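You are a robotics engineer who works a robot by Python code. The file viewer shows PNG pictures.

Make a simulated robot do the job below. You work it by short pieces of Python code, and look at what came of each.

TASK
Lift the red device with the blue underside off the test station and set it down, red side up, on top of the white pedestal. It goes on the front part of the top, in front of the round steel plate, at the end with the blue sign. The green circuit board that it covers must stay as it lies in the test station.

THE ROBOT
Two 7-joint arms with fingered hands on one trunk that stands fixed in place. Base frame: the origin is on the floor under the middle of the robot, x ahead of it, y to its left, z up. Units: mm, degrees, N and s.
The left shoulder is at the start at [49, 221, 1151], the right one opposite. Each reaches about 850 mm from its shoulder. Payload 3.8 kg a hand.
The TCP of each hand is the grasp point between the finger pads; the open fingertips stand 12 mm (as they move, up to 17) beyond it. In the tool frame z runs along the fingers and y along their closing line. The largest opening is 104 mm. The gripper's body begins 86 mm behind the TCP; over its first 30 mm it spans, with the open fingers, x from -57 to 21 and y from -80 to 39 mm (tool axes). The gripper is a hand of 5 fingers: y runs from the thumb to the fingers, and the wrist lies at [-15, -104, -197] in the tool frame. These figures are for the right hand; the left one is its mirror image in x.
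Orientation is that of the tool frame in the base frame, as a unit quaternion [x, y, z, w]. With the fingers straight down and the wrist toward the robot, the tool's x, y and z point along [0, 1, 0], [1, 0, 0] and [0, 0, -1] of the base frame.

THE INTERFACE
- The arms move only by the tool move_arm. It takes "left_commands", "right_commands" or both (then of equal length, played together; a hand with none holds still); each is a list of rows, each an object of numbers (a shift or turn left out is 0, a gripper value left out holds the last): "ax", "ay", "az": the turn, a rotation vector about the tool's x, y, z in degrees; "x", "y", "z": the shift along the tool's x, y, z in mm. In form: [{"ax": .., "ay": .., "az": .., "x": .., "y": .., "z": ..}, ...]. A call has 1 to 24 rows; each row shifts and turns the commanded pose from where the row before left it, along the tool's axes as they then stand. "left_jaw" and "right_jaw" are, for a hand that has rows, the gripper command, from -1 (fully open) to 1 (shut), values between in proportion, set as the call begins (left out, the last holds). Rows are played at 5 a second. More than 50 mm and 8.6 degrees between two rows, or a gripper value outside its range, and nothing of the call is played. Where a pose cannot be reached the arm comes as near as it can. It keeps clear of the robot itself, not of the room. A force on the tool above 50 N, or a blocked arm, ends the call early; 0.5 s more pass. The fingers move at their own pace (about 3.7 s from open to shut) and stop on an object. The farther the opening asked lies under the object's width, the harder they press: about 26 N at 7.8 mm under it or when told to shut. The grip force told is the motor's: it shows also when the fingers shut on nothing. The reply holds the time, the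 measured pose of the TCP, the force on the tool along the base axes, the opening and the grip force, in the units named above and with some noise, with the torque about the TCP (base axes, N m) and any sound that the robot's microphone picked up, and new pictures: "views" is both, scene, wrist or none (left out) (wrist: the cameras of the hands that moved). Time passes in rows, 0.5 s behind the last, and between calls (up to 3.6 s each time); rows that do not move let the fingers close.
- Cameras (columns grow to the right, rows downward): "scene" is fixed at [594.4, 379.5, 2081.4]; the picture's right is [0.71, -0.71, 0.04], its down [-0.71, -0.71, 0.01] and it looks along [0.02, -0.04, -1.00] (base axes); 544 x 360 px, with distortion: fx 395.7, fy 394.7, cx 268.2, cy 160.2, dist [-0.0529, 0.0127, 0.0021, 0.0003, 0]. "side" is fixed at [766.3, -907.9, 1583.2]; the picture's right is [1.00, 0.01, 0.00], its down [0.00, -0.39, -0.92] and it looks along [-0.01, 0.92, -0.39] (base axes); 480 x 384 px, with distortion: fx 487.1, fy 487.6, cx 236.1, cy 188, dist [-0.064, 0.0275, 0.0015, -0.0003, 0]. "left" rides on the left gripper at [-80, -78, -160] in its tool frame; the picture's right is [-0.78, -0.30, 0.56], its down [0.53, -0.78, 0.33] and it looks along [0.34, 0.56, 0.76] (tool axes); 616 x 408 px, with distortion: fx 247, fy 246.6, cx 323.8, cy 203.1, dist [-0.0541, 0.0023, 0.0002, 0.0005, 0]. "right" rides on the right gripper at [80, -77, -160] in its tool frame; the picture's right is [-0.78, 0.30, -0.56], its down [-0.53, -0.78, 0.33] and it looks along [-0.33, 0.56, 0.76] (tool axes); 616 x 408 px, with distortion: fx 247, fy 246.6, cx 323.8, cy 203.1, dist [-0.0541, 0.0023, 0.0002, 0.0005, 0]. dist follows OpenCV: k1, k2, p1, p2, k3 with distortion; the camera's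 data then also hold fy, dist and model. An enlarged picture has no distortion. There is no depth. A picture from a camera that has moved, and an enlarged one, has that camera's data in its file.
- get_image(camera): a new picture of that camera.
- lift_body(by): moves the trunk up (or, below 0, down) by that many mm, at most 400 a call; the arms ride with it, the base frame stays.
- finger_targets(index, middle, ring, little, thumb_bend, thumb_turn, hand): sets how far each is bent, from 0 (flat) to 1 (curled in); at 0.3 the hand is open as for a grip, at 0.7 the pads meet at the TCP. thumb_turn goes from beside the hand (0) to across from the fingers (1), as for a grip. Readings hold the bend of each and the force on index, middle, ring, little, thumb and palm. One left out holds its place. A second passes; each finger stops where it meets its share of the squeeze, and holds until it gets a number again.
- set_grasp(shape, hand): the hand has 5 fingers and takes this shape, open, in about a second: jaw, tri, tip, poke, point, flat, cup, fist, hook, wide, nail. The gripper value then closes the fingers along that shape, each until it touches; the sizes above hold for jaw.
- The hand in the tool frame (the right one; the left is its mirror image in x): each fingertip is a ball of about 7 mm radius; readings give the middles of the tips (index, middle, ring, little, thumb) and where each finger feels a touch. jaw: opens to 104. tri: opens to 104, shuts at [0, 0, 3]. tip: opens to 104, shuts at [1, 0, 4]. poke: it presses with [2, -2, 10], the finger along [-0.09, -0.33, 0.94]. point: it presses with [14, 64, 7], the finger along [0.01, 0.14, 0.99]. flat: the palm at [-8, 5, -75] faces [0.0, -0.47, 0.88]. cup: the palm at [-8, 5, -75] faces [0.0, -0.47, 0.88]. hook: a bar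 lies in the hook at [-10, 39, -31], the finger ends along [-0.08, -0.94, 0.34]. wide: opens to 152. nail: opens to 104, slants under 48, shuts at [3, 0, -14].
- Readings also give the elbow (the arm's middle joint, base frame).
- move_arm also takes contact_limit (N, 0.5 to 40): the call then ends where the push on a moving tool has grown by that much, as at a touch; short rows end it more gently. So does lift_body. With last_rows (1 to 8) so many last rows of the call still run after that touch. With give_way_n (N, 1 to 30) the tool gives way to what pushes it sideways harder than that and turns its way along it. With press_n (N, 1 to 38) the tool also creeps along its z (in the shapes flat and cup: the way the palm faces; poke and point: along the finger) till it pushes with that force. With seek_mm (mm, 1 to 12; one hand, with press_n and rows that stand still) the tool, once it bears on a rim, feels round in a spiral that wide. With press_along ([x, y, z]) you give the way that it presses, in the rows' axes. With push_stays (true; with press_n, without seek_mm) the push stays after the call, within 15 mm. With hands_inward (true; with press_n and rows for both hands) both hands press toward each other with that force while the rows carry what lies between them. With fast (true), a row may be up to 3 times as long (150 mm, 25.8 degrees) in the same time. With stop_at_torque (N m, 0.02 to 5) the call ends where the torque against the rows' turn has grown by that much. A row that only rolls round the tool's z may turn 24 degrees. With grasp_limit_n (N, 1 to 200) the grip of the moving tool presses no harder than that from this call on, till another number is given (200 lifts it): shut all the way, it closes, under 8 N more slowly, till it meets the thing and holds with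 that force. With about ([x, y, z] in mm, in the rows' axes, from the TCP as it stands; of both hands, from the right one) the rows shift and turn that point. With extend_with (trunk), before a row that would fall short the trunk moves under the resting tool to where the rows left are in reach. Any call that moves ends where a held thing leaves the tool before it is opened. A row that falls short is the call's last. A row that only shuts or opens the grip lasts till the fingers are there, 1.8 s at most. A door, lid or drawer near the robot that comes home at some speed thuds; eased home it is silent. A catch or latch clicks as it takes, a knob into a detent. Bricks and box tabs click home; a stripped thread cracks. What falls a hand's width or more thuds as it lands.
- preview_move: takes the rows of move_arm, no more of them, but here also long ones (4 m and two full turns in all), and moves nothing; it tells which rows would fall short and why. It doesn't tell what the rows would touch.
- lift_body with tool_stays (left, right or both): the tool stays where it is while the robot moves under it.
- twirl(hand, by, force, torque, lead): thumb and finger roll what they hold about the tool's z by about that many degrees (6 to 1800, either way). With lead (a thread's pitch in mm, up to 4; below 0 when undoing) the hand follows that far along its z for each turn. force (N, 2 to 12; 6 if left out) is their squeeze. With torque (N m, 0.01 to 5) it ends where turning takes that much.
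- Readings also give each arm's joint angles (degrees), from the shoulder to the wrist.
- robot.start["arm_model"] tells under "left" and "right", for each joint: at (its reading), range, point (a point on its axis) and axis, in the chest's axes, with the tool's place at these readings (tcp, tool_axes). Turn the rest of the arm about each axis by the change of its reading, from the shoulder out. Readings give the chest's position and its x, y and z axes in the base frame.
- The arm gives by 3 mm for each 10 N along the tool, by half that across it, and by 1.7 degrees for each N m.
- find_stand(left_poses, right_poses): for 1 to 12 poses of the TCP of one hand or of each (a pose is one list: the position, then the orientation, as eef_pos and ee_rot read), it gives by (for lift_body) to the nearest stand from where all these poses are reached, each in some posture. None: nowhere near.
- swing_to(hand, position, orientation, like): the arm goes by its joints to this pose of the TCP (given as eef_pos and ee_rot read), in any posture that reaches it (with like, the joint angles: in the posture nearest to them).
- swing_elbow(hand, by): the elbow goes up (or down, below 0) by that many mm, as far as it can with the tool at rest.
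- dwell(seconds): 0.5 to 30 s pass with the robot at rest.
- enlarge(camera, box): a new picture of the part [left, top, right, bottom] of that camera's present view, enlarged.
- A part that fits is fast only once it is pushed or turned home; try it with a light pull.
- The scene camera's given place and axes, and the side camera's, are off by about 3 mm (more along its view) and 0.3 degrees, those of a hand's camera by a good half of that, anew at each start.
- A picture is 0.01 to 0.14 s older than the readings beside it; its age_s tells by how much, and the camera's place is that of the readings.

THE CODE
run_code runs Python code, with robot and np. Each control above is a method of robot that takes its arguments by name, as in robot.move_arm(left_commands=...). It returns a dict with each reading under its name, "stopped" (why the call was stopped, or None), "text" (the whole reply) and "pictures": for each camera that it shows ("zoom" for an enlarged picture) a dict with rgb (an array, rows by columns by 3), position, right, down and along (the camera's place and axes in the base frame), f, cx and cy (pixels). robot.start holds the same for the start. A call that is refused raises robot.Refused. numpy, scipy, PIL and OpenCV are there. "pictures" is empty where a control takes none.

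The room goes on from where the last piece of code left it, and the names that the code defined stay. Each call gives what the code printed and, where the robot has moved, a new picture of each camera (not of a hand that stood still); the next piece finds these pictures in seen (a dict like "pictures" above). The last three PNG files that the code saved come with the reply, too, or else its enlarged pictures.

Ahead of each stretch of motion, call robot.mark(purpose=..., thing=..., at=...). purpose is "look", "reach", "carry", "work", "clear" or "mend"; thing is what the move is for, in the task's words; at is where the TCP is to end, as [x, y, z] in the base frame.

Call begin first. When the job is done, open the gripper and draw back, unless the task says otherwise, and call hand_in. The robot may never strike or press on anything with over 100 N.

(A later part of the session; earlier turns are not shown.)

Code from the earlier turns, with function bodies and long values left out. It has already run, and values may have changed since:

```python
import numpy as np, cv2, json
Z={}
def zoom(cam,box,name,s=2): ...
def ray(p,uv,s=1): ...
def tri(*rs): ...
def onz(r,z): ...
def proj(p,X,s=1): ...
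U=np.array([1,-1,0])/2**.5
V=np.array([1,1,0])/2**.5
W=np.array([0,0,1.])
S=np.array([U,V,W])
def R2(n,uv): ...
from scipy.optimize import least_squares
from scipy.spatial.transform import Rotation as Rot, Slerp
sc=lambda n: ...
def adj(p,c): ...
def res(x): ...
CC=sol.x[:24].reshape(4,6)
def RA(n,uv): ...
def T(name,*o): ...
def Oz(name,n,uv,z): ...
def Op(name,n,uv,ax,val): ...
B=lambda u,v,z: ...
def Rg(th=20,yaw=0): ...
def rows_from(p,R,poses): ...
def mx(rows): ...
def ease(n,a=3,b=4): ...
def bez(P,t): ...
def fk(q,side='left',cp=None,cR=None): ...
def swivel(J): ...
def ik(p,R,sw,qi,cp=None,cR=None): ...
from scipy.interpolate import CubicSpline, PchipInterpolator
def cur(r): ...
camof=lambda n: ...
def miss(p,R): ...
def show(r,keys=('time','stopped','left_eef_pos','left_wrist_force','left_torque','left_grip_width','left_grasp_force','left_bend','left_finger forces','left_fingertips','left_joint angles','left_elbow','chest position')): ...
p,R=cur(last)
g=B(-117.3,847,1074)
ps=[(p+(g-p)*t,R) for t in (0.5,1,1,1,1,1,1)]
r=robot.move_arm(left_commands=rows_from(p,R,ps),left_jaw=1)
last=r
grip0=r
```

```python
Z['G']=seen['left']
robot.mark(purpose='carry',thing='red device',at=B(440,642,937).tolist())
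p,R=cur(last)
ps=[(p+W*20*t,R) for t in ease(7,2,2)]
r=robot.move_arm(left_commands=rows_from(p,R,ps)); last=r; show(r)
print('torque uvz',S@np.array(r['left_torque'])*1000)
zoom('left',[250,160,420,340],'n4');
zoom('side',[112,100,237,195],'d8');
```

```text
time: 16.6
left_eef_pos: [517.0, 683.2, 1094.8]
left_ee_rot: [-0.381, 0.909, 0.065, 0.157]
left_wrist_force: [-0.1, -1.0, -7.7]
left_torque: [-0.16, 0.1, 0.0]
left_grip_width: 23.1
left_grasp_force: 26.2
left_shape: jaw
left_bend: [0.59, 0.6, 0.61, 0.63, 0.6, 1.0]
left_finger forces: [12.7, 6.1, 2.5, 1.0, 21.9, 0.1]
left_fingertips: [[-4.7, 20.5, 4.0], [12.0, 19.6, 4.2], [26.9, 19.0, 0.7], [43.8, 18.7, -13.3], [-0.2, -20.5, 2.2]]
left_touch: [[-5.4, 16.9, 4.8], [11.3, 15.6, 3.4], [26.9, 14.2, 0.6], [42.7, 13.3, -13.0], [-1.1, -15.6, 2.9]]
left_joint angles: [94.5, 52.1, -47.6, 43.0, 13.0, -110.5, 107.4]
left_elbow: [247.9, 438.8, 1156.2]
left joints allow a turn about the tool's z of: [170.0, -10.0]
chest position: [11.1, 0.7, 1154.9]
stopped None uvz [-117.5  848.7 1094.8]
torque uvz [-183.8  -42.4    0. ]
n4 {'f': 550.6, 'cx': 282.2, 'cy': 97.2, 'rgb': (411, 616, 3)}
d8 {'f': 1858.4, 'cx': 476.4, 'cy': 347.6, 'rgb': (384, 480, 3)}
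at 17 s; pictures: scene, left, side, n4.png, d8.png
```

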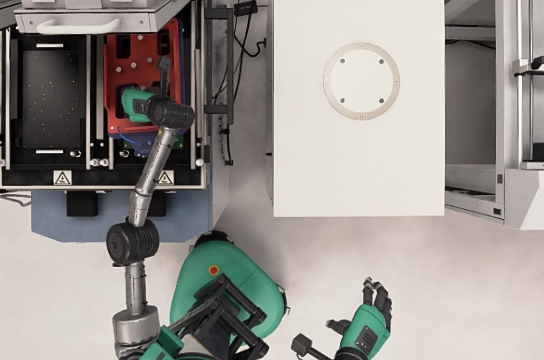

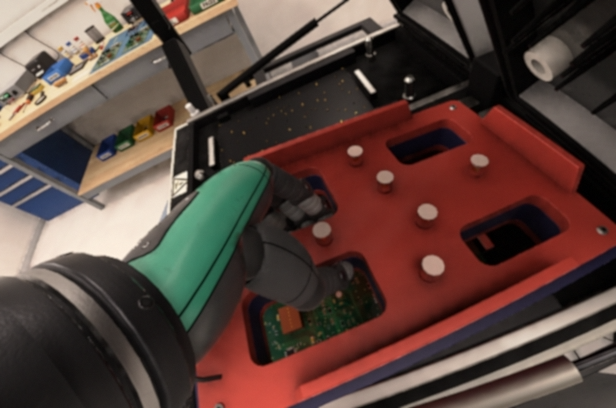

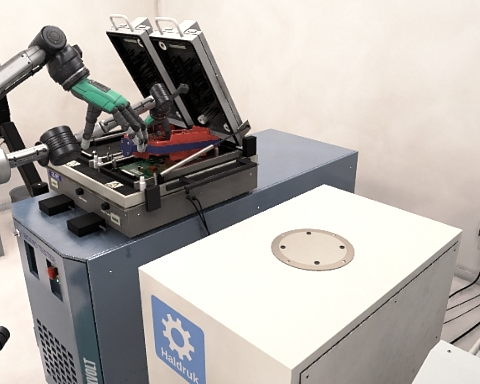

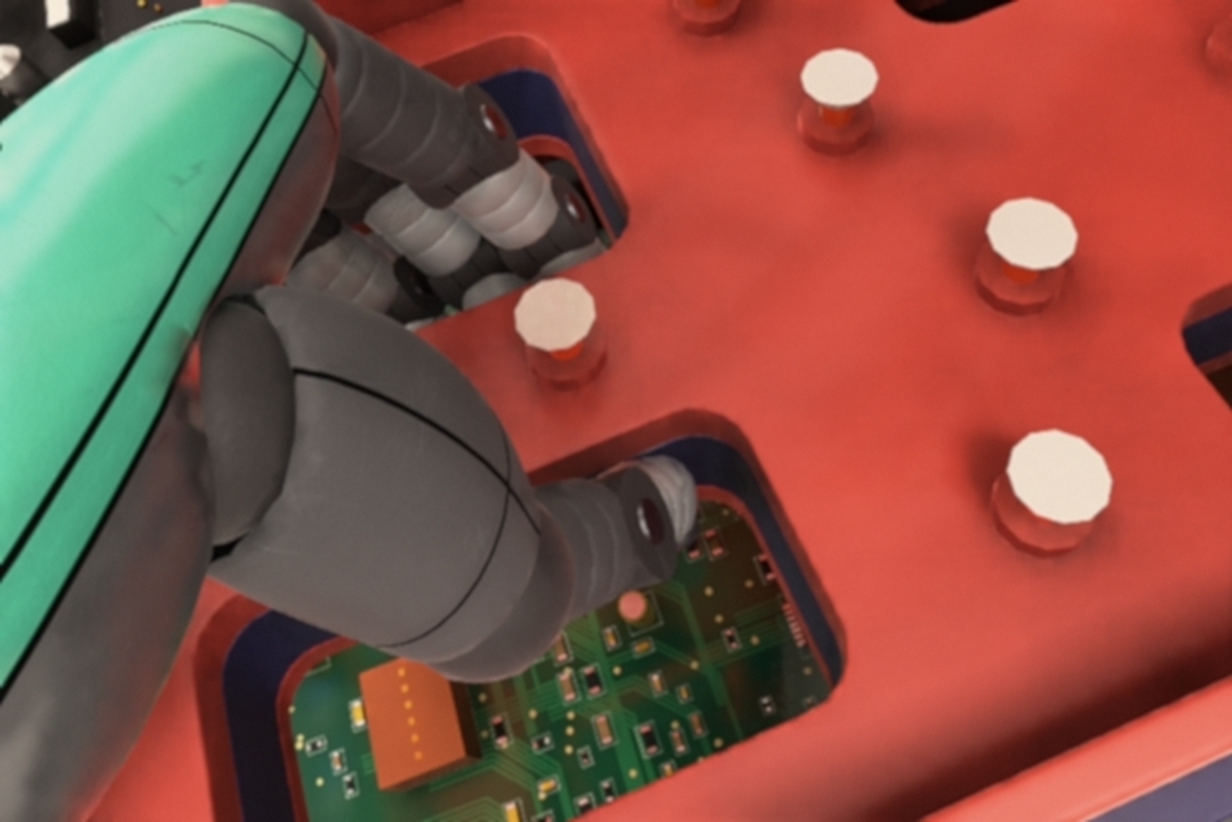

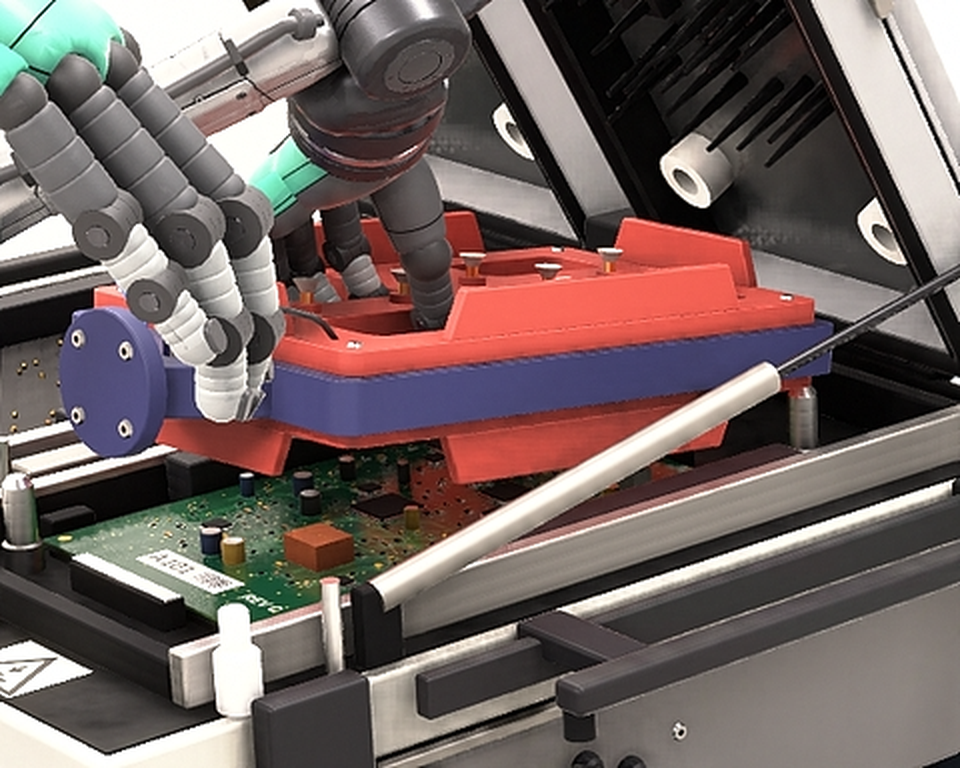

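```python
DEV={'sNR':(-43.4,753.3,1094.1),'sNL':(-198.5,753.4,1094.1),'sFR':(-43.1,1012.2,1094.2),'sFL':(-198.2,1012.2,1094.2),'c1':(-116.7,788.1,1107.6),'c2':(-116.6,842.7,1107.6),'cL':(-175.3,894.5,1107.6),'cML':(-138.6,902.4,1107.6),'cMR':(-98.8,912.4,1107.6),'cR':(-66,894.7,1107.6),'cF':(-120.6,972.2,1107.6),
'f1':(-137,683.8,1087.6),'f2':(-104.3,683.8,1087.6),'f3':(-137,683.8,1055.1),'f4':(-104.3,683.8,1055.1)}
DC=np.array([-121,882.7,1071.5])
def devpt(x,P): return Rot.from_rotvec(np.radians(x[3:])).apply(np.array(P,float)-DC)+DC+x[:3]
def fitdev(ob,x0=np.zeros(6)):
    f=lambda x:np.concatenate([proj(p,S.T@devpt(x,DEV[k]),s)-uv for p,s,k,uv in ob])
    s=least_squares(f,x0); return s.x,np.abs(s.fun).max()
sd=lambda n: adj(Z[n],CC[1])
x,e=fitdev([(sd('d8'),2,k,uv) for k,uv in dict(sNR=(354,344),sFR=(786,297),sFL=(557,249),cF=(610,252),cR=(547,267),cML=(471,256),f1=(77,339),f2=(125,351),f3=(77,415),f4=(125,428)).items()]); print(x,e)
for nm,P in dict(farfinL=(-160,1024,1031),farfinR=(-82,1024,1031),sideRfar=(-35,962,1031),sideLfar=(-207,962,1031),sideRnear=(-35,803,1031),plate_at_pin=(-46,1019,1052),top=(-121,1024,1114)).items(): print(nm,devpt(x,P))
xa,e=fitdev([(Z['G'],1,k,uv) for k,uv in dict(sNR=(220,401),sFL=(467,89),cF=(490,153),cL=(354,147)).items()]+[(Z['n3'],2,k,uv) for k,uv in dict(c2=(527,331),cML=(831,70),cMR=(1022,246),cR=(1026,517)).items()]); print(xa,e)
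xb,e=fitdev([(seen['left'],1,k,uv) for k,uv in dict(sFR=(602,230),sFL=(453,107),cF=(479,160),cL=(355,151)).items()]+[(Z['n4'],2,k,uv) for k,uv in dict(c2=(555,315),cML=(839,77),cMR=(1031,234),cR=(1058,476)).items()]); print(xb,e)
zoom('side',[180,130,240,178],'d9');
zoom('scene',[95,10,205,170],'s5');
```

```text
[-20.4  11.9   7.8  -7.6  -3.5   3.3] 15.943996802887341
farfinL [-185.3 1026.8 1018.2]
farfinR [-107.5 1031.6 1022.6]
sideRfar [ -57.4  973.1 1033.5]
sideLfar [-228.8  962.5 1023.8]
sideRnear [ -48.8  815.8 1054.7]
plate_at_pin [ -72.7 1031.6 1046. ]
top [-151.7 1040.  1102.5]
[-2.2  3.5 -0.2 -0.   0.2  0.3] 1.2503996902112249
[-4.2  3.3 11.8 -7.5 -2.   3.8] 0.6472997106191087
d9 {'f': 3889.8, 'cx': 448.7, 'cy': 463.9, 'rgb': (384, 480, 3)}
s5 {'f': 866.7, 'cx': 534.5, 'cy': 336.7, 'rgb': (358, 544, 3)}
at 17 s; pictures: d9.png, s5.png
```

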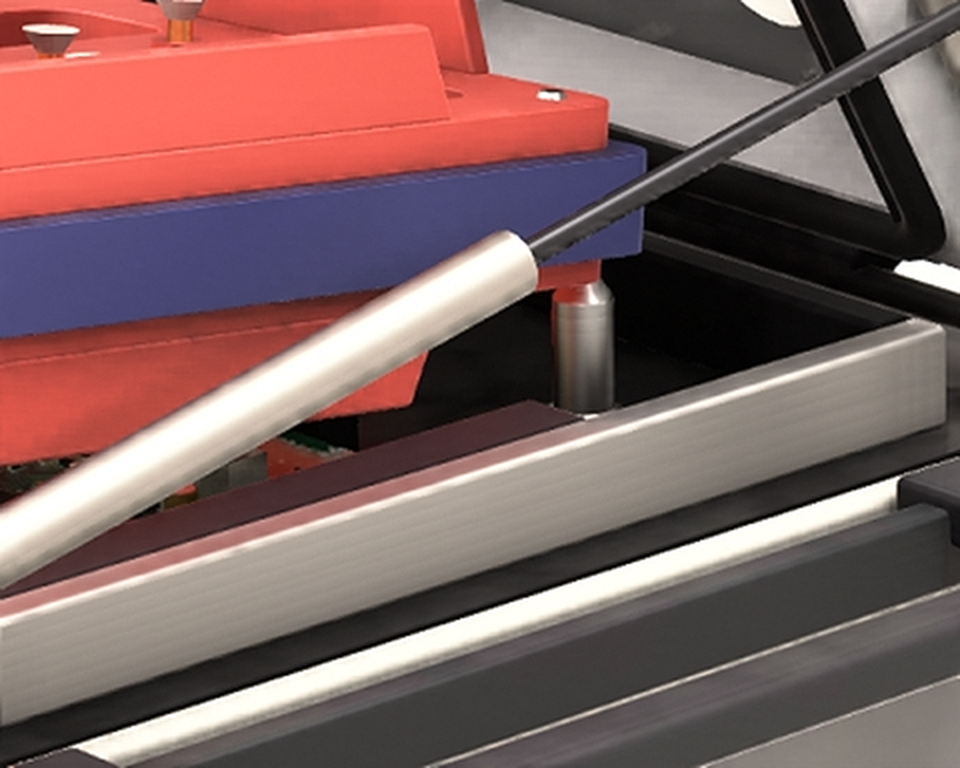

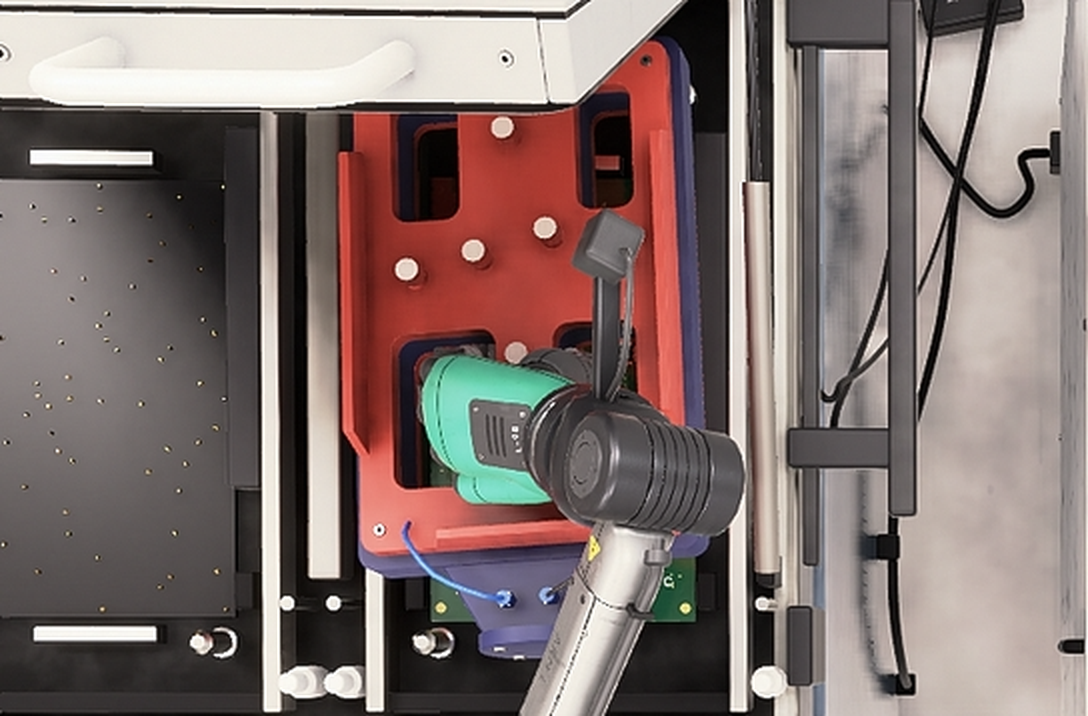

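```python
def todev(x,Pb): return Rot.from_rotvec(np.radians(x[3:])).inv().apply(S@Pb-DC-x[:3])+DC
for rr,x in ((grip0,xa),(last,xb)):
    p,R=cur(rr)
    print('touch',[todev(x,p+R.apply(t)).round(1).tolist() for t in rr['left_touch']])
    print('tips ',[todev(x,p+R.apply(t)).round(1).tolist() for t in rr['left_fingertips']])
    for nm,P in dict(nearedge=(-160,775,1092.5),frontfin=(-160,746,1113),nearedgeR=(-80,775,1092.5),c1=DEV['c1']).items(): print(nm,R.inv().apply(S.T@devpt(x,P)-p))
xr=xb-xa
for nm,P in dict(farfinL=(-160,1024,1031),farfinR=(-82,1024,1031),sideRfar=(-35,962,1031),sideLfar=(-207,962,1031),sideRnear=(-35,803,1031),plate_at_pin=(-36,1015,1052),top=(-121,1024,1114)).items(): print(nm,devpt(xr,P))
F=[]
for i in range(6):
    r=robot.get_image(camera='left')
    if i==0: print(r.keys())
    if 'left_wrist_force' in r: F.append(r['left_wrist_force']+r['left_torque'])
print(F)
zoom('scene',[110,85,170,135],'s6');
zoom('side',[135,105,195,153],'d10');
```

```text
touch [[-132.1, 854.2, 1072.8], [-132.4, 836.9, 1066.9], [-132.0, 818.5, 1065.7], [-132.7, 801.4, 1070.6], [-100.9, 846.4, 1071.8]]
tips  [[-136.3, 852.9, 1072.3], [-137.6, 836.9, 1067.3], [-137.4, 819.0, 1064.8], [-137.2, 800.2, 1071.7], [-96.5, 846.3, 1071.8]]
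nearedge [ 60.3  43.2 -40.8]
frontfin [ 80.6  43.1 -69.9]
nearedgeR [ 60.1 -36.8 -40.4]
c1 [ 42.7  -0.1 -50.3]
touch [[-132.1, 851.7, 1076.6], [-131.9, 836.1, 1070.2], [-131.5, 820.9, 1065.6], [-131.5, 800.6, 1070.5], [-99.9, 845.2, 1075.1]]
tips  [[-135.7, 850.9, 1077.1], [-135.9, 836.1, 1069.3], [-136.3, 821.2, 1065.6], [-137.0, 799.8, 1070.4], [-95.1, 843.8, 1075.2]]
nearedge [ 57.4  41.1 -44.1]
frontfin [ 73.8  40.2 -75.6]
nearedgeR [ 52.1 -38.8 -44.6]
c1 [ 36.   -0.9 -51.9]
farfinL [-168.4 1014.7 1023.6]
farfinR [ -90.6 1019.6 1026.2]
sideRfar [ -40.1  961.1 1035.9]
sideLfar [-211.7  950.4 1030.1]
sideRnear [ -31.   803.8 1056.7]
plate_at_pin [ -45.  1016.2 1049.8]
top [-132.9 1027.8 1107.1]
dict_keys(['stopped', 'text', 'taken', 'pictures'])
[]
s6 {'f': 2782.0, 'cx': 1181.0, 'cy': 536.9, 'rgb': (358, 544, 3)}
d10 {'f': 3866.9, 'cx': 806.1, 'cy': 661.9, 'rgb': (384, 480, 3)}
at 17 s; pictures: s6.png, d10.png
```

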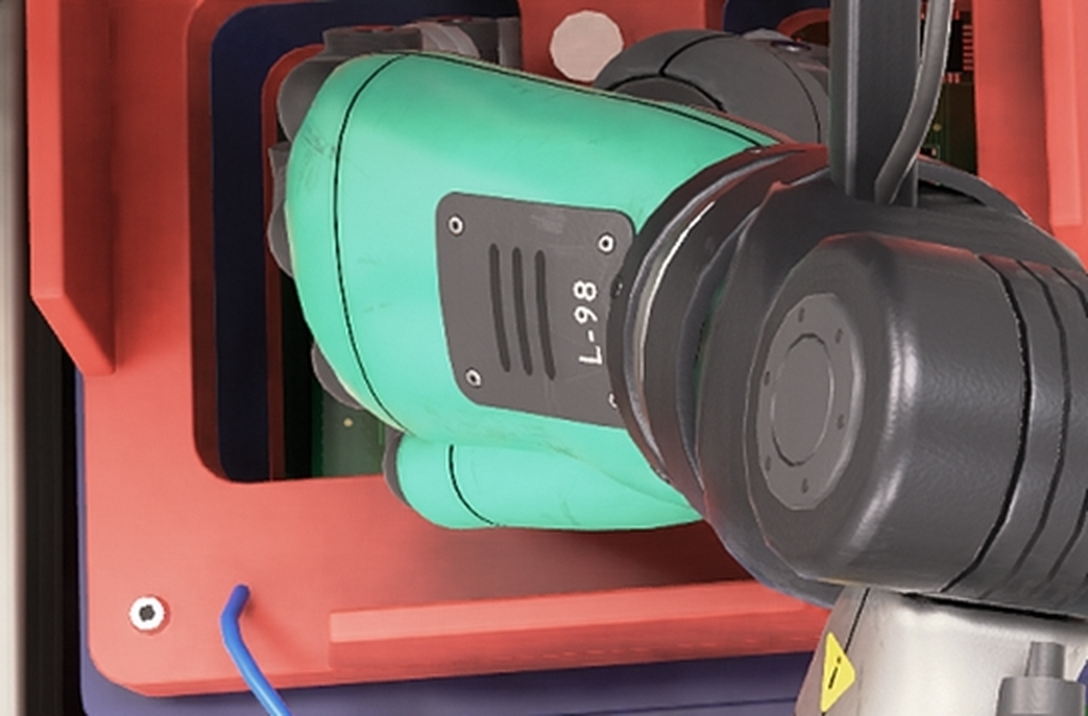

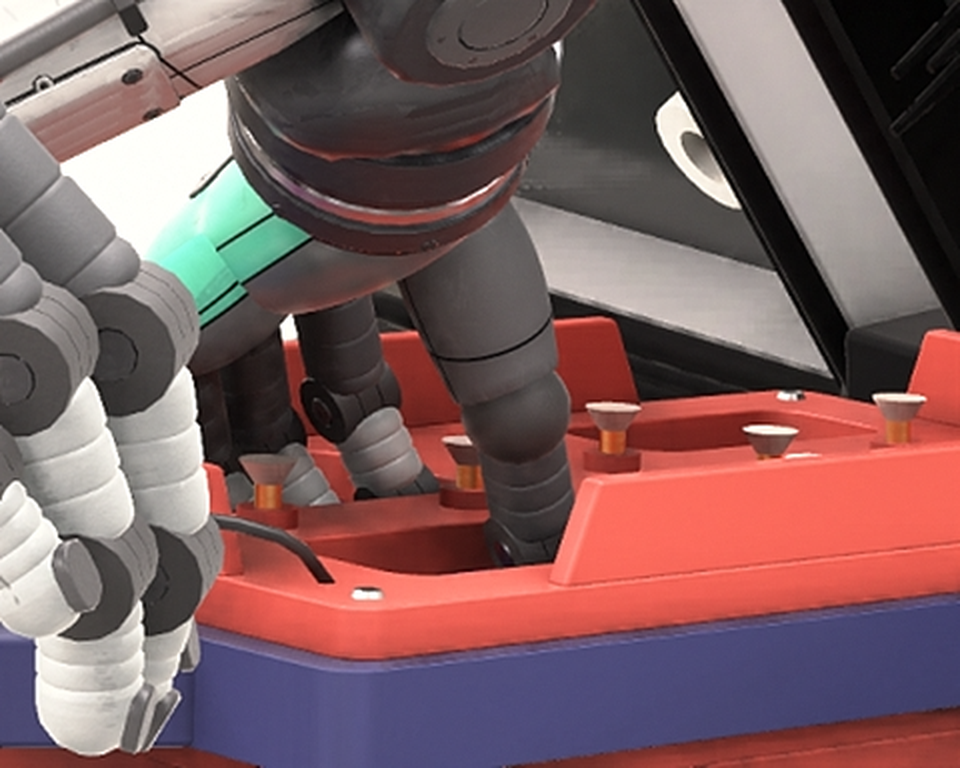

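```python
p,R=cur(last); prev=last
ps=[(p+W*9*t,Rot.from_rotvec(np.radians(7.5*U+1.5*V)*t)*R) for t in ease(7,2,2)]
rows=rows_from(p,R,ps); t=robot.preview_move(left_commands=rows)['text']; assert t.startswith('every'),t
r=robot.move_arm(left_commands=rows); last=r; show(r)
print('torque uvz',S@np.array(r['left_torque'])*1000)
zoom('left',[250,160,420,340],'n5');
zoom('side',[112,100,237,195],'d11');
```

```text
time: 18.5
left_eef_pos: [515.6, 683.2, 1102.2]
left_ee_rot: [-0.372, 0.898, 0.103, 0.211]
left_wrist_force: [0.5, -0.5, -9.8]
left_torque: [-0.22, 0.15, 0.0]
left_grip_width: 22.9
left_grasp_force: 26.4
left_shape: jaw
left_bend: [0.59, 0.6, 0.61, 0.64, 0.6, 1.0]
left_finger forces: [12.8, 6.1, 2.6, 2.8, 22.8, 0.0]
left_fingertips: [[-3.9, 20.8, 4.3], [12.0, 19.6, 4.2], [26.9, 19.0, 0.7], [43.4, 18.3, -11.7], [-0.2, -20.5, 2.2]]
left_touch: [[-5.3, 16.7, 3.7], [10.6, 15.6, 3.1], [27.0, 14.2, 0.3], [42.8, 12.7, -13.0], [0.4, -16.4, 2.8]]
left_joint angles: [88.5, 57.3, -46.1, 55.8, 13.4, -111.1, 113.7]
left_elbow: [226.8, 457.3, 1140.6]
left joints allow a turn about the tool's z of: [190.0, -20.0]
chest position: [11.3, 0.9, 1154.9]
stopped None uvz [-118.5  847.7 1102.2]
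torque uvz [-261.6  -49.5    0. ]
n5 {'f': 550.6, 'cx': 282.2, 'cy': 97.2, 'rgb': (411, 616, 3)}
d11 {'f': 1858.4, 'cx': 476.4, 'cy': 347.6, 'rgb': (384, 480, 3)}
at 18 s; pictures: scene, left, side, n5.png, d11.png
```

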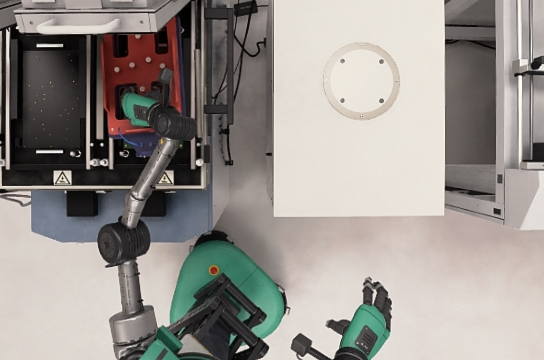

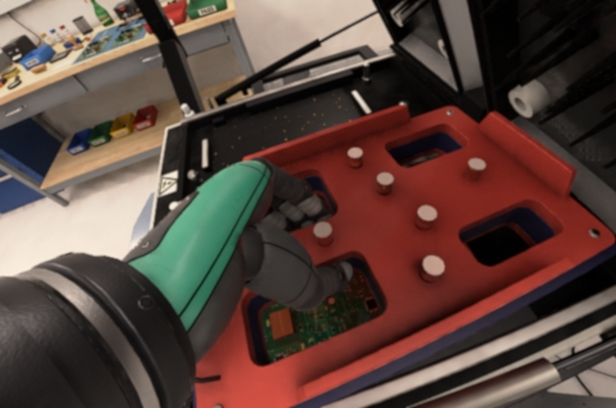

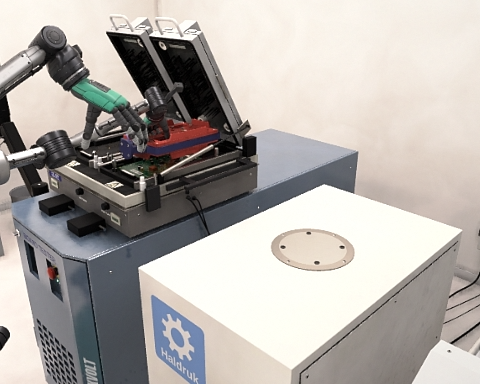

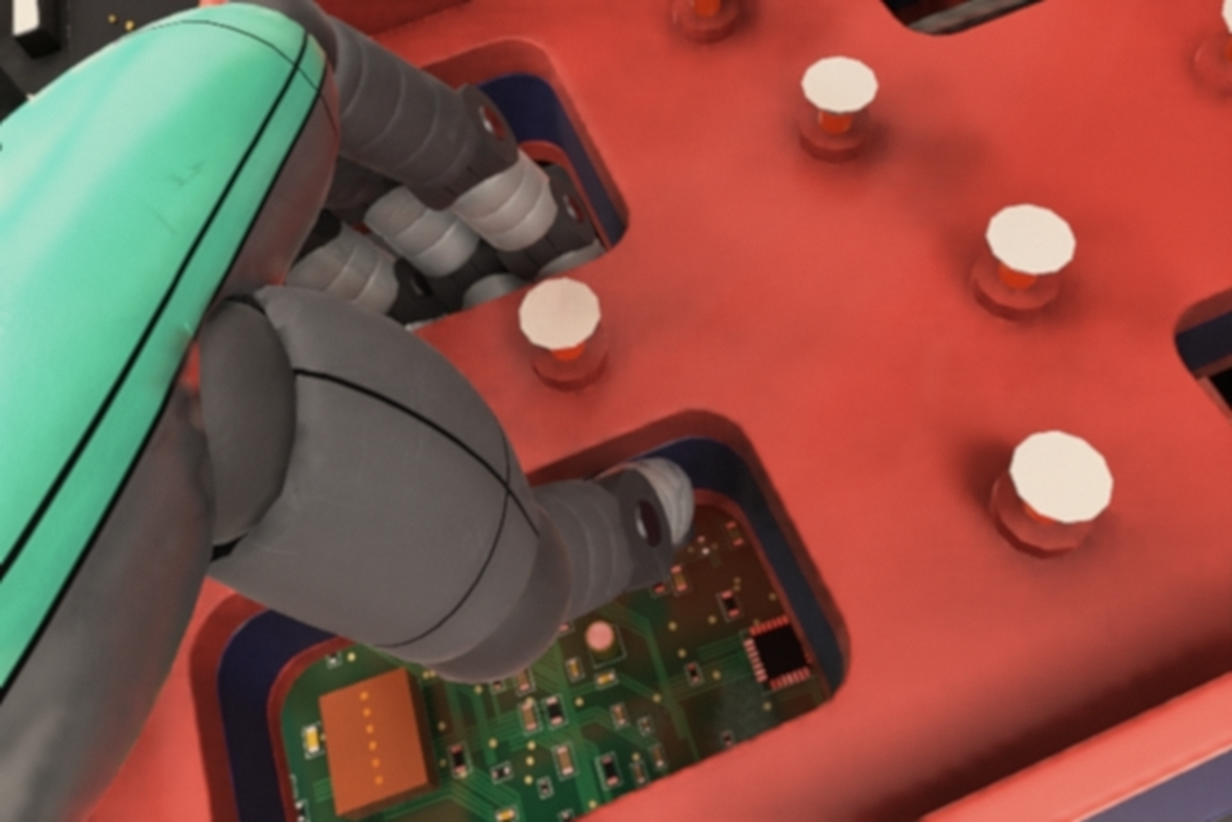

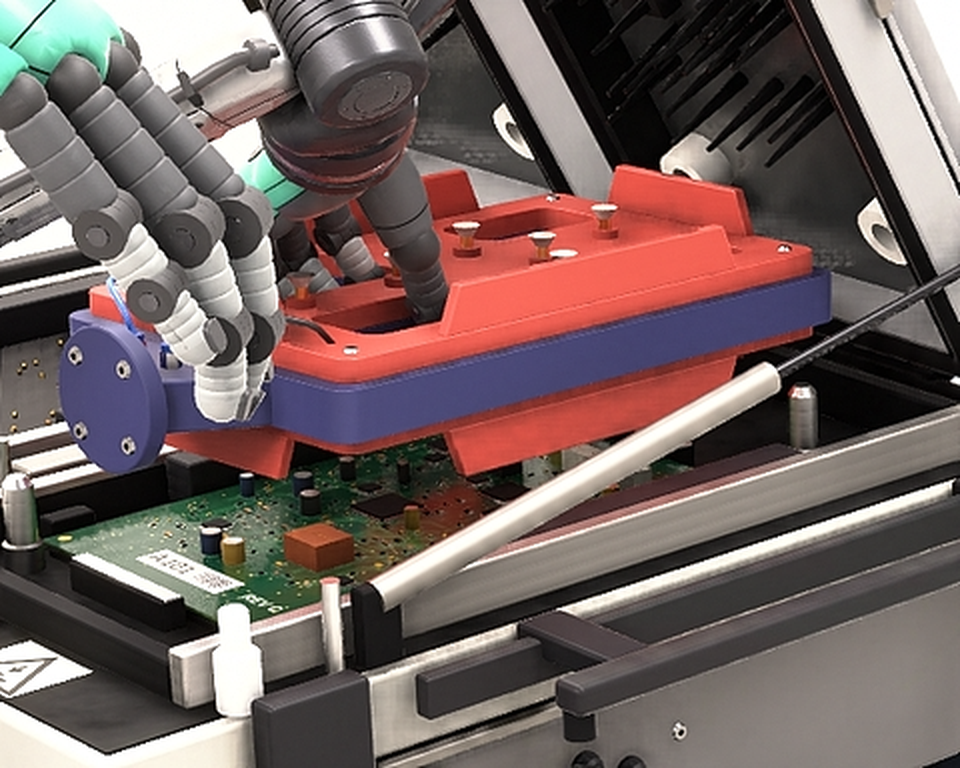

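```python
xc,e=fitdev([(seen['left'],1,k,uv) for k,uv in dict(sFR=(595,233),sFL=(449,113),cF=(477,164),cL=(355,153)).items()]+[(Z['n5'],2,k,uv) for k,uv in dict(c2=(560,314),cML=(839,84),cMR=(1030,240),cR=(1060,476)).items()]); print(xc,e)
p,R=cur(last); Sr=Rot.from_matrix(S.T)
def held(x,p,R):
    Rd=Sr*Rot.from_rotvec(np.radians(x[3:])); pd=S.T@(DC+x[:3])
    return R.inv().apply(pd-p),R.inv()*Rd
hp,hR=held(xc,p,R)
def hand_for(c,yaw):
    Rd=Sr*Rot.from_euler('z',yaw,degrees=True); Rh=Rd*hR.inv(); return B(*c)-Rh.apply(hp),Rh
ZP=893.; zc=ZP+41.5
pe,Re=hand_for((478,646,zc+25),-90); print(S@pe)
_,Rl=hand_for((0,0,0),xc[5])
c0=S@p; ce=S@pe
way=np.array([list(c0)+[xc[5]],[-118,805,1128,xc[5]-1],[-100,745,1158,-3],[-20,695,1172,-22],[120,668,1160,-48],[270,655,1110,-72],[390,650,1035,-86],list(ce)+[-90]])
sdist=np.r_[0,np.cumsum(np.linalg.norm(np.diff(way[:,:3],axis=0),axis=1))]; cs=CubicSpline(sdist/sdist[-1],way,bc_type='natural')
corr=(R*Rl.inv()).as_rotvec()
def pose_at(t):
    w=cs(t); return B(*w[:3]),Rot.from_euler('z',w[3]-xc[5],degrees=True)*Rot.from_rotvec(corr*max(0,1-t/0.3))*Rl
carry=[pose_at(t) for t in ease(24,7,6)]
rows=rows_from(p,R,carry); print(mx(rows),sdist[-1])
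print(robot.preview_move(left_commands=rows)['text'])
box=np.array([[u,v,z] for u in np.linspace(-215,-27,8) for v in np.linspace(733,1032,12) for z in (1030,1071,1114)]+[[u,683,z] for u in(-152,-90) for z in (1040,1103)])-DC
def segd(P,a,b):
    a=np.array(a,float);b=np.array(b,float);t=np.clip((P-a)@(b-a)/((b-a)@(b-a)),0,1);return np.linalg.norm(P-a-np.outer(t,b-a),axis=1).min()
pr=np.array(last['right_eef_pos']);Rr=Rot.from_quat(last['right_ee_rot'])
RH=pr+Rr.apply(last['right_fingertips']+[[80,-77,-160],[-15,-104,-197],[14,30,-80],[0,-50,-90]])
q=np.array(last['left_joint angles'])
for pp,RR in carry:
    Pw=(pp+RR.apply(hp+hR.apply(box)))@S.T
    n=np.array([0,-371,-194])/418.7; inl=Pw[(Pw[:,0]<0)&(Pw[:,2]>1140)]
    lid=((inl-[0,1014,1154])@n).min() if len(inl) else 999
    ov=Pw[Pw[:,0]<90]; low=ov[:,2].min() if len(ov) else 9999
    q,e=ik(pp,RR,55,q); J=fk(q)[2]
    print((S@pp).round(),'lid',round(lid),'lowest over station',round(low),'strut',round(segd(Pw,(7,733,1040),(7,1110,1120))),'rh',round(min(segd(RH,J[3],J[5]),segd(RH,J[5],pp))),q.round(),round(e,1))
```

```text
[-4.1  2.7 25.  -2.2 -0.9  4.2] 1.544367157504439
[439.7 642.1 963.6]
(np.float64(44.53747237299393), np.float64(8.997825133569359)) 745.3862029679491
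every row is in reach
left fingertips at the last pose, as now bent (base frame): [[785.0, 153.0, 964.0], [776.0, 163.0, 956.0], [765.0, 174.0, 952.0], [751.0, 188.0, 954.0], [752.0, 128.0, 961.0]]
[-119.  843. 1105.] lid 57 lowest over station 1051 strut 33 rh 454 [  87.   57.  -45.   57.   13. -112.  114.] 0.0
[-119.  834. 1111.] lid -8 lowest over station 1057 strut 35 rh 449 [  86.   58.  -43.   60.   13. -114.  114.] 0.0
[-119.  821. 1119.] lid 0 lowest over station 1066 strut 38 rh 440 [  90.   63.  -53.   65.   21. -115.  117.] 4.4
[-118.  802. 1130.] lid 12 lowest over station 1077 strut 40 rh 424 [ 106.   69.  -76.   72.   35. -115.  124.] 10.5
[-114.  778. 1143.] lid 29 lowest over station 1091 strut 35 rh 399 [ 127.   73. -101.   80.   46. -115.  129.] 14.7
[-104.  751. 1155.] lid 47 lowest over station 1106 strut 27 rh 369 [ 146.   74. -121.   88.   53. -115.  132.] 17.2
[ -80.  725. 1166.] lid 57 lowest over station 1117 strut 41 rh 335 [ 156.   74. -129.   96.   56. -115.  132.] 17.8
[ -43.  704. 1171.] lid 65 lowest over station 1124 strut 52 rh 301 [ 149.   75. -119.  102.   56. -115.  130.] 16.7
[  -1.  689. 1172.] lid 74 lowest over station 1127 strut 52 rh 274 [ 131.   75.  -98.  105.   53. -115.  125.] 14.6
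[  41.  679. 1171.] lid 185 lowest over station 1125 strut 66 rh 252 [ 112.   72.  -76.  106.   50. -115.  121.] 12.2
[  83.  672. 1166.] lid 241 lowest over station 1121 strut 77 rh 235 [  97.   66.  -59.  106.   44. -115.  115.] 9.0
[ 124.  668. 1159.] lid 271 lowest over station 1114 strut 80 rh 222 [  85.   58.  -46.  104.   37. -115.  107.] 4.9
[ 165.  663. 1149.] lid 999 lowest over station 1103 strut 80 rh 215 [  77.   49.  -36.  102.   28. -114.   99.] 0.0
[ 205.  659. 1136.] lid 999 lowest over station 1090 strut 83 rh 215 [  77.   46.  -38.  100.   29. -109.   97.] 0.0
[ 245.  656. 1120.] lid 999 lowest over station 1085 strut 108 rh 214 [  78.   42.  -41.   96.   29. -103.   94.] 0.0
[ 285.  654. 1103.] lid 999 lowest over station 9999 strut 146 rh 202 [ 78.  39. -43.  91.  29. -97.  92.] 0.0
[ 324.  653. 1084.] lid 999 lowest over station 9999 strut 170 rh 185 [ 78.  35. -46.  85.  29. -90.  89.] 0.0
[ 360.  652. 1061.] lid 999 lowest over station 9999 strut 200 rh 174 [ 79.  31. -48.  79.  29. -84.  87.] 0.0
[ 387.  650. 1038.] lid 999 lowest over station 9999 strut 226 rh 172 [ 79.  27. -50.  74.  28. -79.  85.] 0.0
[ 407.  648. 1015.] lid 999 lowest over station 9999 strut 244 rh 177 [ 78.  25. -51.  69.  27. -75.  85.] 0.0
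[421. 646. 995.] lid 999 lowest over station 9999 strut 258 rh 185 [ 77.  23. -52.  66.  27. -71.  85.] 0.0
[430. 644. 979.] lid 999 lowest over station 9999 strut 269 rh 194 [ 77.  21. -53.  63.  26. -69.  85.] 0.0
[437. 643. 969.] lid 999 lowest over station 9999 strut 277 rh 200 [ 76.  20. -53.  62.  26. -67.  84.] 0.0
[440. 642. 964.] lid 999 lowest over station 9999 strut 281 rh 203 [ 76.  19. -53.  61.  26. -66.  84.] 0.0
at 18 s; pictures: scene, side
```

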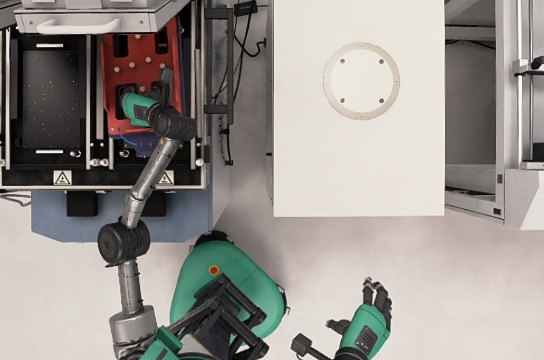

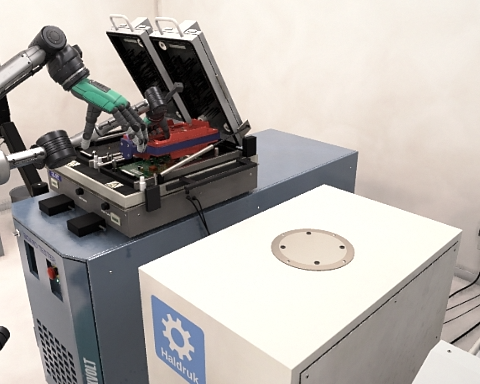

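```python
pe,Re=hand_for((478,646,zc+32),-90); ce=S@pe
way=np.array([list(c0)+[xc[5]],[-117,808,1112,xc[5]-1],[-100,760,1140,-1],[-35,718,1162,-15],[100,688,1160,-40],[260,664,1112,-68],[385,649,1040,-86],list(ce)+[-90]])
sdist=np.r_[0,np.cumsum(np.linalg.norm(np.diff(way[:,:3],axis=0),axis=1))]; cs=CubicSpline(sdist/sdist[-1],way,bc_type='natural')
def pose_at(t):
    w=cs(t); return B(*w[:3]),Rot.from_euler('z',w[3]-xc[5],degrees=True)*Rot.from_rotvec(corr*np.clip(1-(t-0.05)/0.15,0,1))*Rl
carry=[pose_at(t) for t in ease(24,7,6)]
rows=rows_from(p,R,carry); print(mx(rows),sdist[-1])
print(robot.preview_move(left_commands=rows)['text'])
L=np.linspace
pts=[[u,v,z] for u in L(-215,-27,10) for v in L(733,1032,16) for z in (1052,1093)]+[[u,v,z] for u in(-210,-32) for v in L(800,965,12) for z in(1030,1114)]+[[u,v,z] for u in L(-163,-79,8) for v in(741,1025) for z in(1030,1114)]+[[u,683,z] for u in(-152,-90) for z in (1040,1103)]
box=np.array(pts)-DC
q=np.array(last['left_joint angles'])
for pp,RR in [(p,R)]+carry:
    Pw=(pp+RR.apply(hp+hR.apply(box)))@S.T
    inl=Pw[Pw[:,0]<0]*[0,1,1]
    lid=segd(inl,(0,1014,1154),(0,875,1420)) if len(inl) else 999
    ov=Pw[Pw[:,0]<90]; low=ov[:,2].min() if len(ov) else 9999
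    q,e=ik(pp,RR,55,q); J=fk(q)[2]
    print((S@pp).round(),'lid',round(lid),'low',round(low),'strut',round(segd(Pw,(7,733,1040),(7,1110,1120))),'rh',round(min(segd(RH,J[3],J[5]),segd(RH,J[5],pp))),q.round(),round(e,1))
```

```text
(np.float64(42.52953642797713), np.float64(7.968081558557436)) 720.2010664913413
every row is in reach
left fingertips at the last pose, as now bent (base frame): [[785.0, 153.0, 970.0], [776.0, 163.0, 963.0], [765.0, 174.0, 959.0], [751.0, 188.0, 961.0], [752.0, 128.0, 968.0]]
[-119.  848. 1102.] lid 24 low 1049 strut 37 rh 456 [  88.   56.  -45.   55.   12. -110.  114.] 0.0
[-118.  843. 1103.] lid 21 low 1050 strut 37 rh 455 [  86.   57.  -44.   57.   13. -112.  114.] 0.0
[-118.  832. 1105.] lid 17 low 1052 strut 38 rh 450 [  84.   59.  -42.   61.   13. -114.  114.] 0.0
[-118.  817. 1109.] lid 18 low 1055 strut 39 rh 442 [  88.   64.  -53.   67.   23. -115.  119.] 5.0
[-116.  798. 1116.] lid 31 low 1064 strut 39 rh 425 [ 102.   70.  -74.   74.   36. -115.  126.] 10.6
[-109.  776. 1129.] lid 45 low 1079 strut 32 rh 400 [ 122.   73.  -97.   82.   45. -115.  131.] 14.5
[ -95.  754. 1144.] lid 57 low 1096 strut 30 rh 369 [ 139.   74. -114.   89.   51. -115.  133.] 16.7
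[ -68.  733. 1155.] lid 63 low 1110 strut 34 rh 335 [ 144.   74. -118.   95.   53. -115.  133.] 17.2
[ -30.  716. 1163.] lid 68 low 1117 strut 42 rh 302 [ 138.   73. -108.   99.   53. -115.  130.] 16.3
[  10.  704. 1166.] lid 74 low 1120 strut 58 rh 275 [ 125.   72.  -93.  101.   51. -115.  126.] 14.7
[  51.  696. 1165.] lid 182 low 1120 strut 60 rh 254 [ 110.   68.  -76.  101.   47. -115.  122.] 12.3
[  91.  689. 1161.] lid 244 low 1116 strut 72 rh 237 [  97.   63.  -61.  101.   41. -115.  116.] 9.0
[ 131.  683. 1154.] lid 280 low 1108 strut 75 rh 226 [  86.   55.  -47.  100.   33. -115.  108.] 4.6
[ 170.  677. 1144.] lid 999 low 1098 strut 92 rh 219 [  79.   47.  -38.   98.   26. -114.  100.] 0.0
[ 209.  671. 1131.] lid 999 low 1096 strut 95 rh 219 [  78.   44.  -40.   96.   26. -109.   98.] 0.0
[ 248.  666. 1117.] lid 999 low 1081 strut 115 rh 215 [  78.   41.  -42.   93.   27. -103.   95.] 0.0
[ 286.  661. 1101.] lid 999 low 9999 strut 147 rh 200 [ 78.  38. -44.  90.  28. -97.  93.] 0.0
[ 324.  656. 1083.] lid 999 low 9999 strut 170 rh 185 [ 79.  34. -46.  85.  28. -91.  90.] 0.0
[ 359.  652. 1062.] lid 999 low 9999 strut 199 rh 175 [ 79.  31. -48.  79.  29. -84.  87.] 0.0
[ 385.  649. 1040.] lid 999 low 9999 strut 225 rh 172 [ 78.  28. -49.  74.  29. -79.  85.] 0.0
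[ 405.  647. 1018.] lid 999 low 9999 strut 242 rh 176 [ 78.  25. -51.  70.  28. -75.  85.] 0.0
[ 419.  645. 1000.] lid 999 low 9999 strut 257 rh 182 [ 77.  23. -52.  67.  27. -72.  84.] 0.0
[430. 643. 985.] lid 999 low 9999 strut 268 rh 189 [ 77.  21. -52.  64.  27. -70.  84.] 0.0
[436. 643. 975.] lid 999 low 9999 strut 276 rh 195 [ 77.  20. -53.  62.  26. -68.  84.] 0.0
[440. 642. 971.] lid 999 low 9999 strut 280 rh 198 [ 77.  19. -53.  61.  26. -67.  84.] 0.0
at 18 s; pictures: scene, side
```

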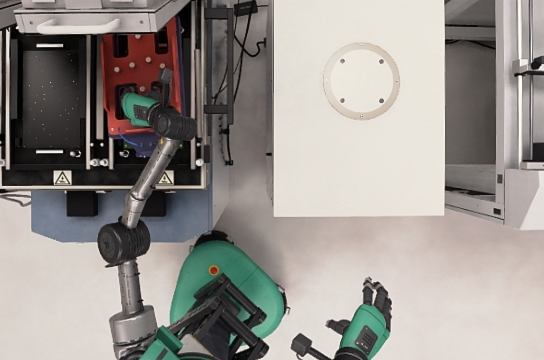

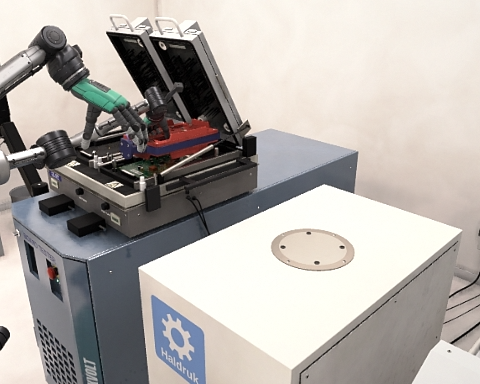

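```python
robot.mark(purpose='carry',thing='red device',at=(pe-W*32).tolist())
r=robot.move_arm(left_commands=rows); last=r; show(r)
print('torque uvz',S@np.array(r['left_torque'])*1000)
zoom('left',[250,160,420,340],'n6');
zoom('side',[140,200,380,384],'d12');
zoom('scene',[265,90,455,225],'s7');
```

```text
time: 23.2
left_eef_pos: [759.2, 148.0, 984.9]
left_ee_rot: [0.404, 0.879, -0.085, 0.241]
left_wrist_force: [0.8, 0.5, -0.9]
left_torque: [0.01, 0.02, 0.01]
left_grip_width: 8.3
left_grasp_force: 0.1
left_shape: jaw
left_bend: [0.67, 0.66, 0.65, 0.69, 0.68, 1.0]
left_finger forces: [0.1, 0.0, 0.0, 0.1, 0.0, 0.1]
left_fingertips: [[-6.5, 11.5, 4.2], [10.5, 11.6, 3.8], [28.0, 14.4, 0.3], [43.3, 11.3, -12.2], [0.8, -6.5, 1.8]]
left_joint angles: [110.3, 25.0, -113.6, 64.6, 64.6, -49.8, 106.7]
left_elbow: [322.6, 320.6, 1198.1]
left joints allow a turn about the tool's z of: [50.0, -40.0]
chest position: [10.0, 0.4, 1156.6]
stopped in row 23 (left hand): the held thing left the tool; the commanded pose is now the measured one
stopped stopped in row 23 (left hand): the held thing left the tool; the commanded pose is now the measured one uvz [432.2 641.5 984.9]
torque uvz [-7.1 21.2 10. ]
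n6 {'f': 550.6, 'cx': 282.2, 'cy': 97.2, 'rgb': (411, 616, 3)}
d12 {'f': 962.0, 'cx': 191.7, 'cy': -15.3, 'rgb': (384, 480, 3)}
s7 {'f': 1035.0, 'cx': 28.6, 'cy': 187.0, 'rgb': (358, 544, 3)}
at 23 s; pictures: scene, left, side, n6.png, d12.png, s7.png
```

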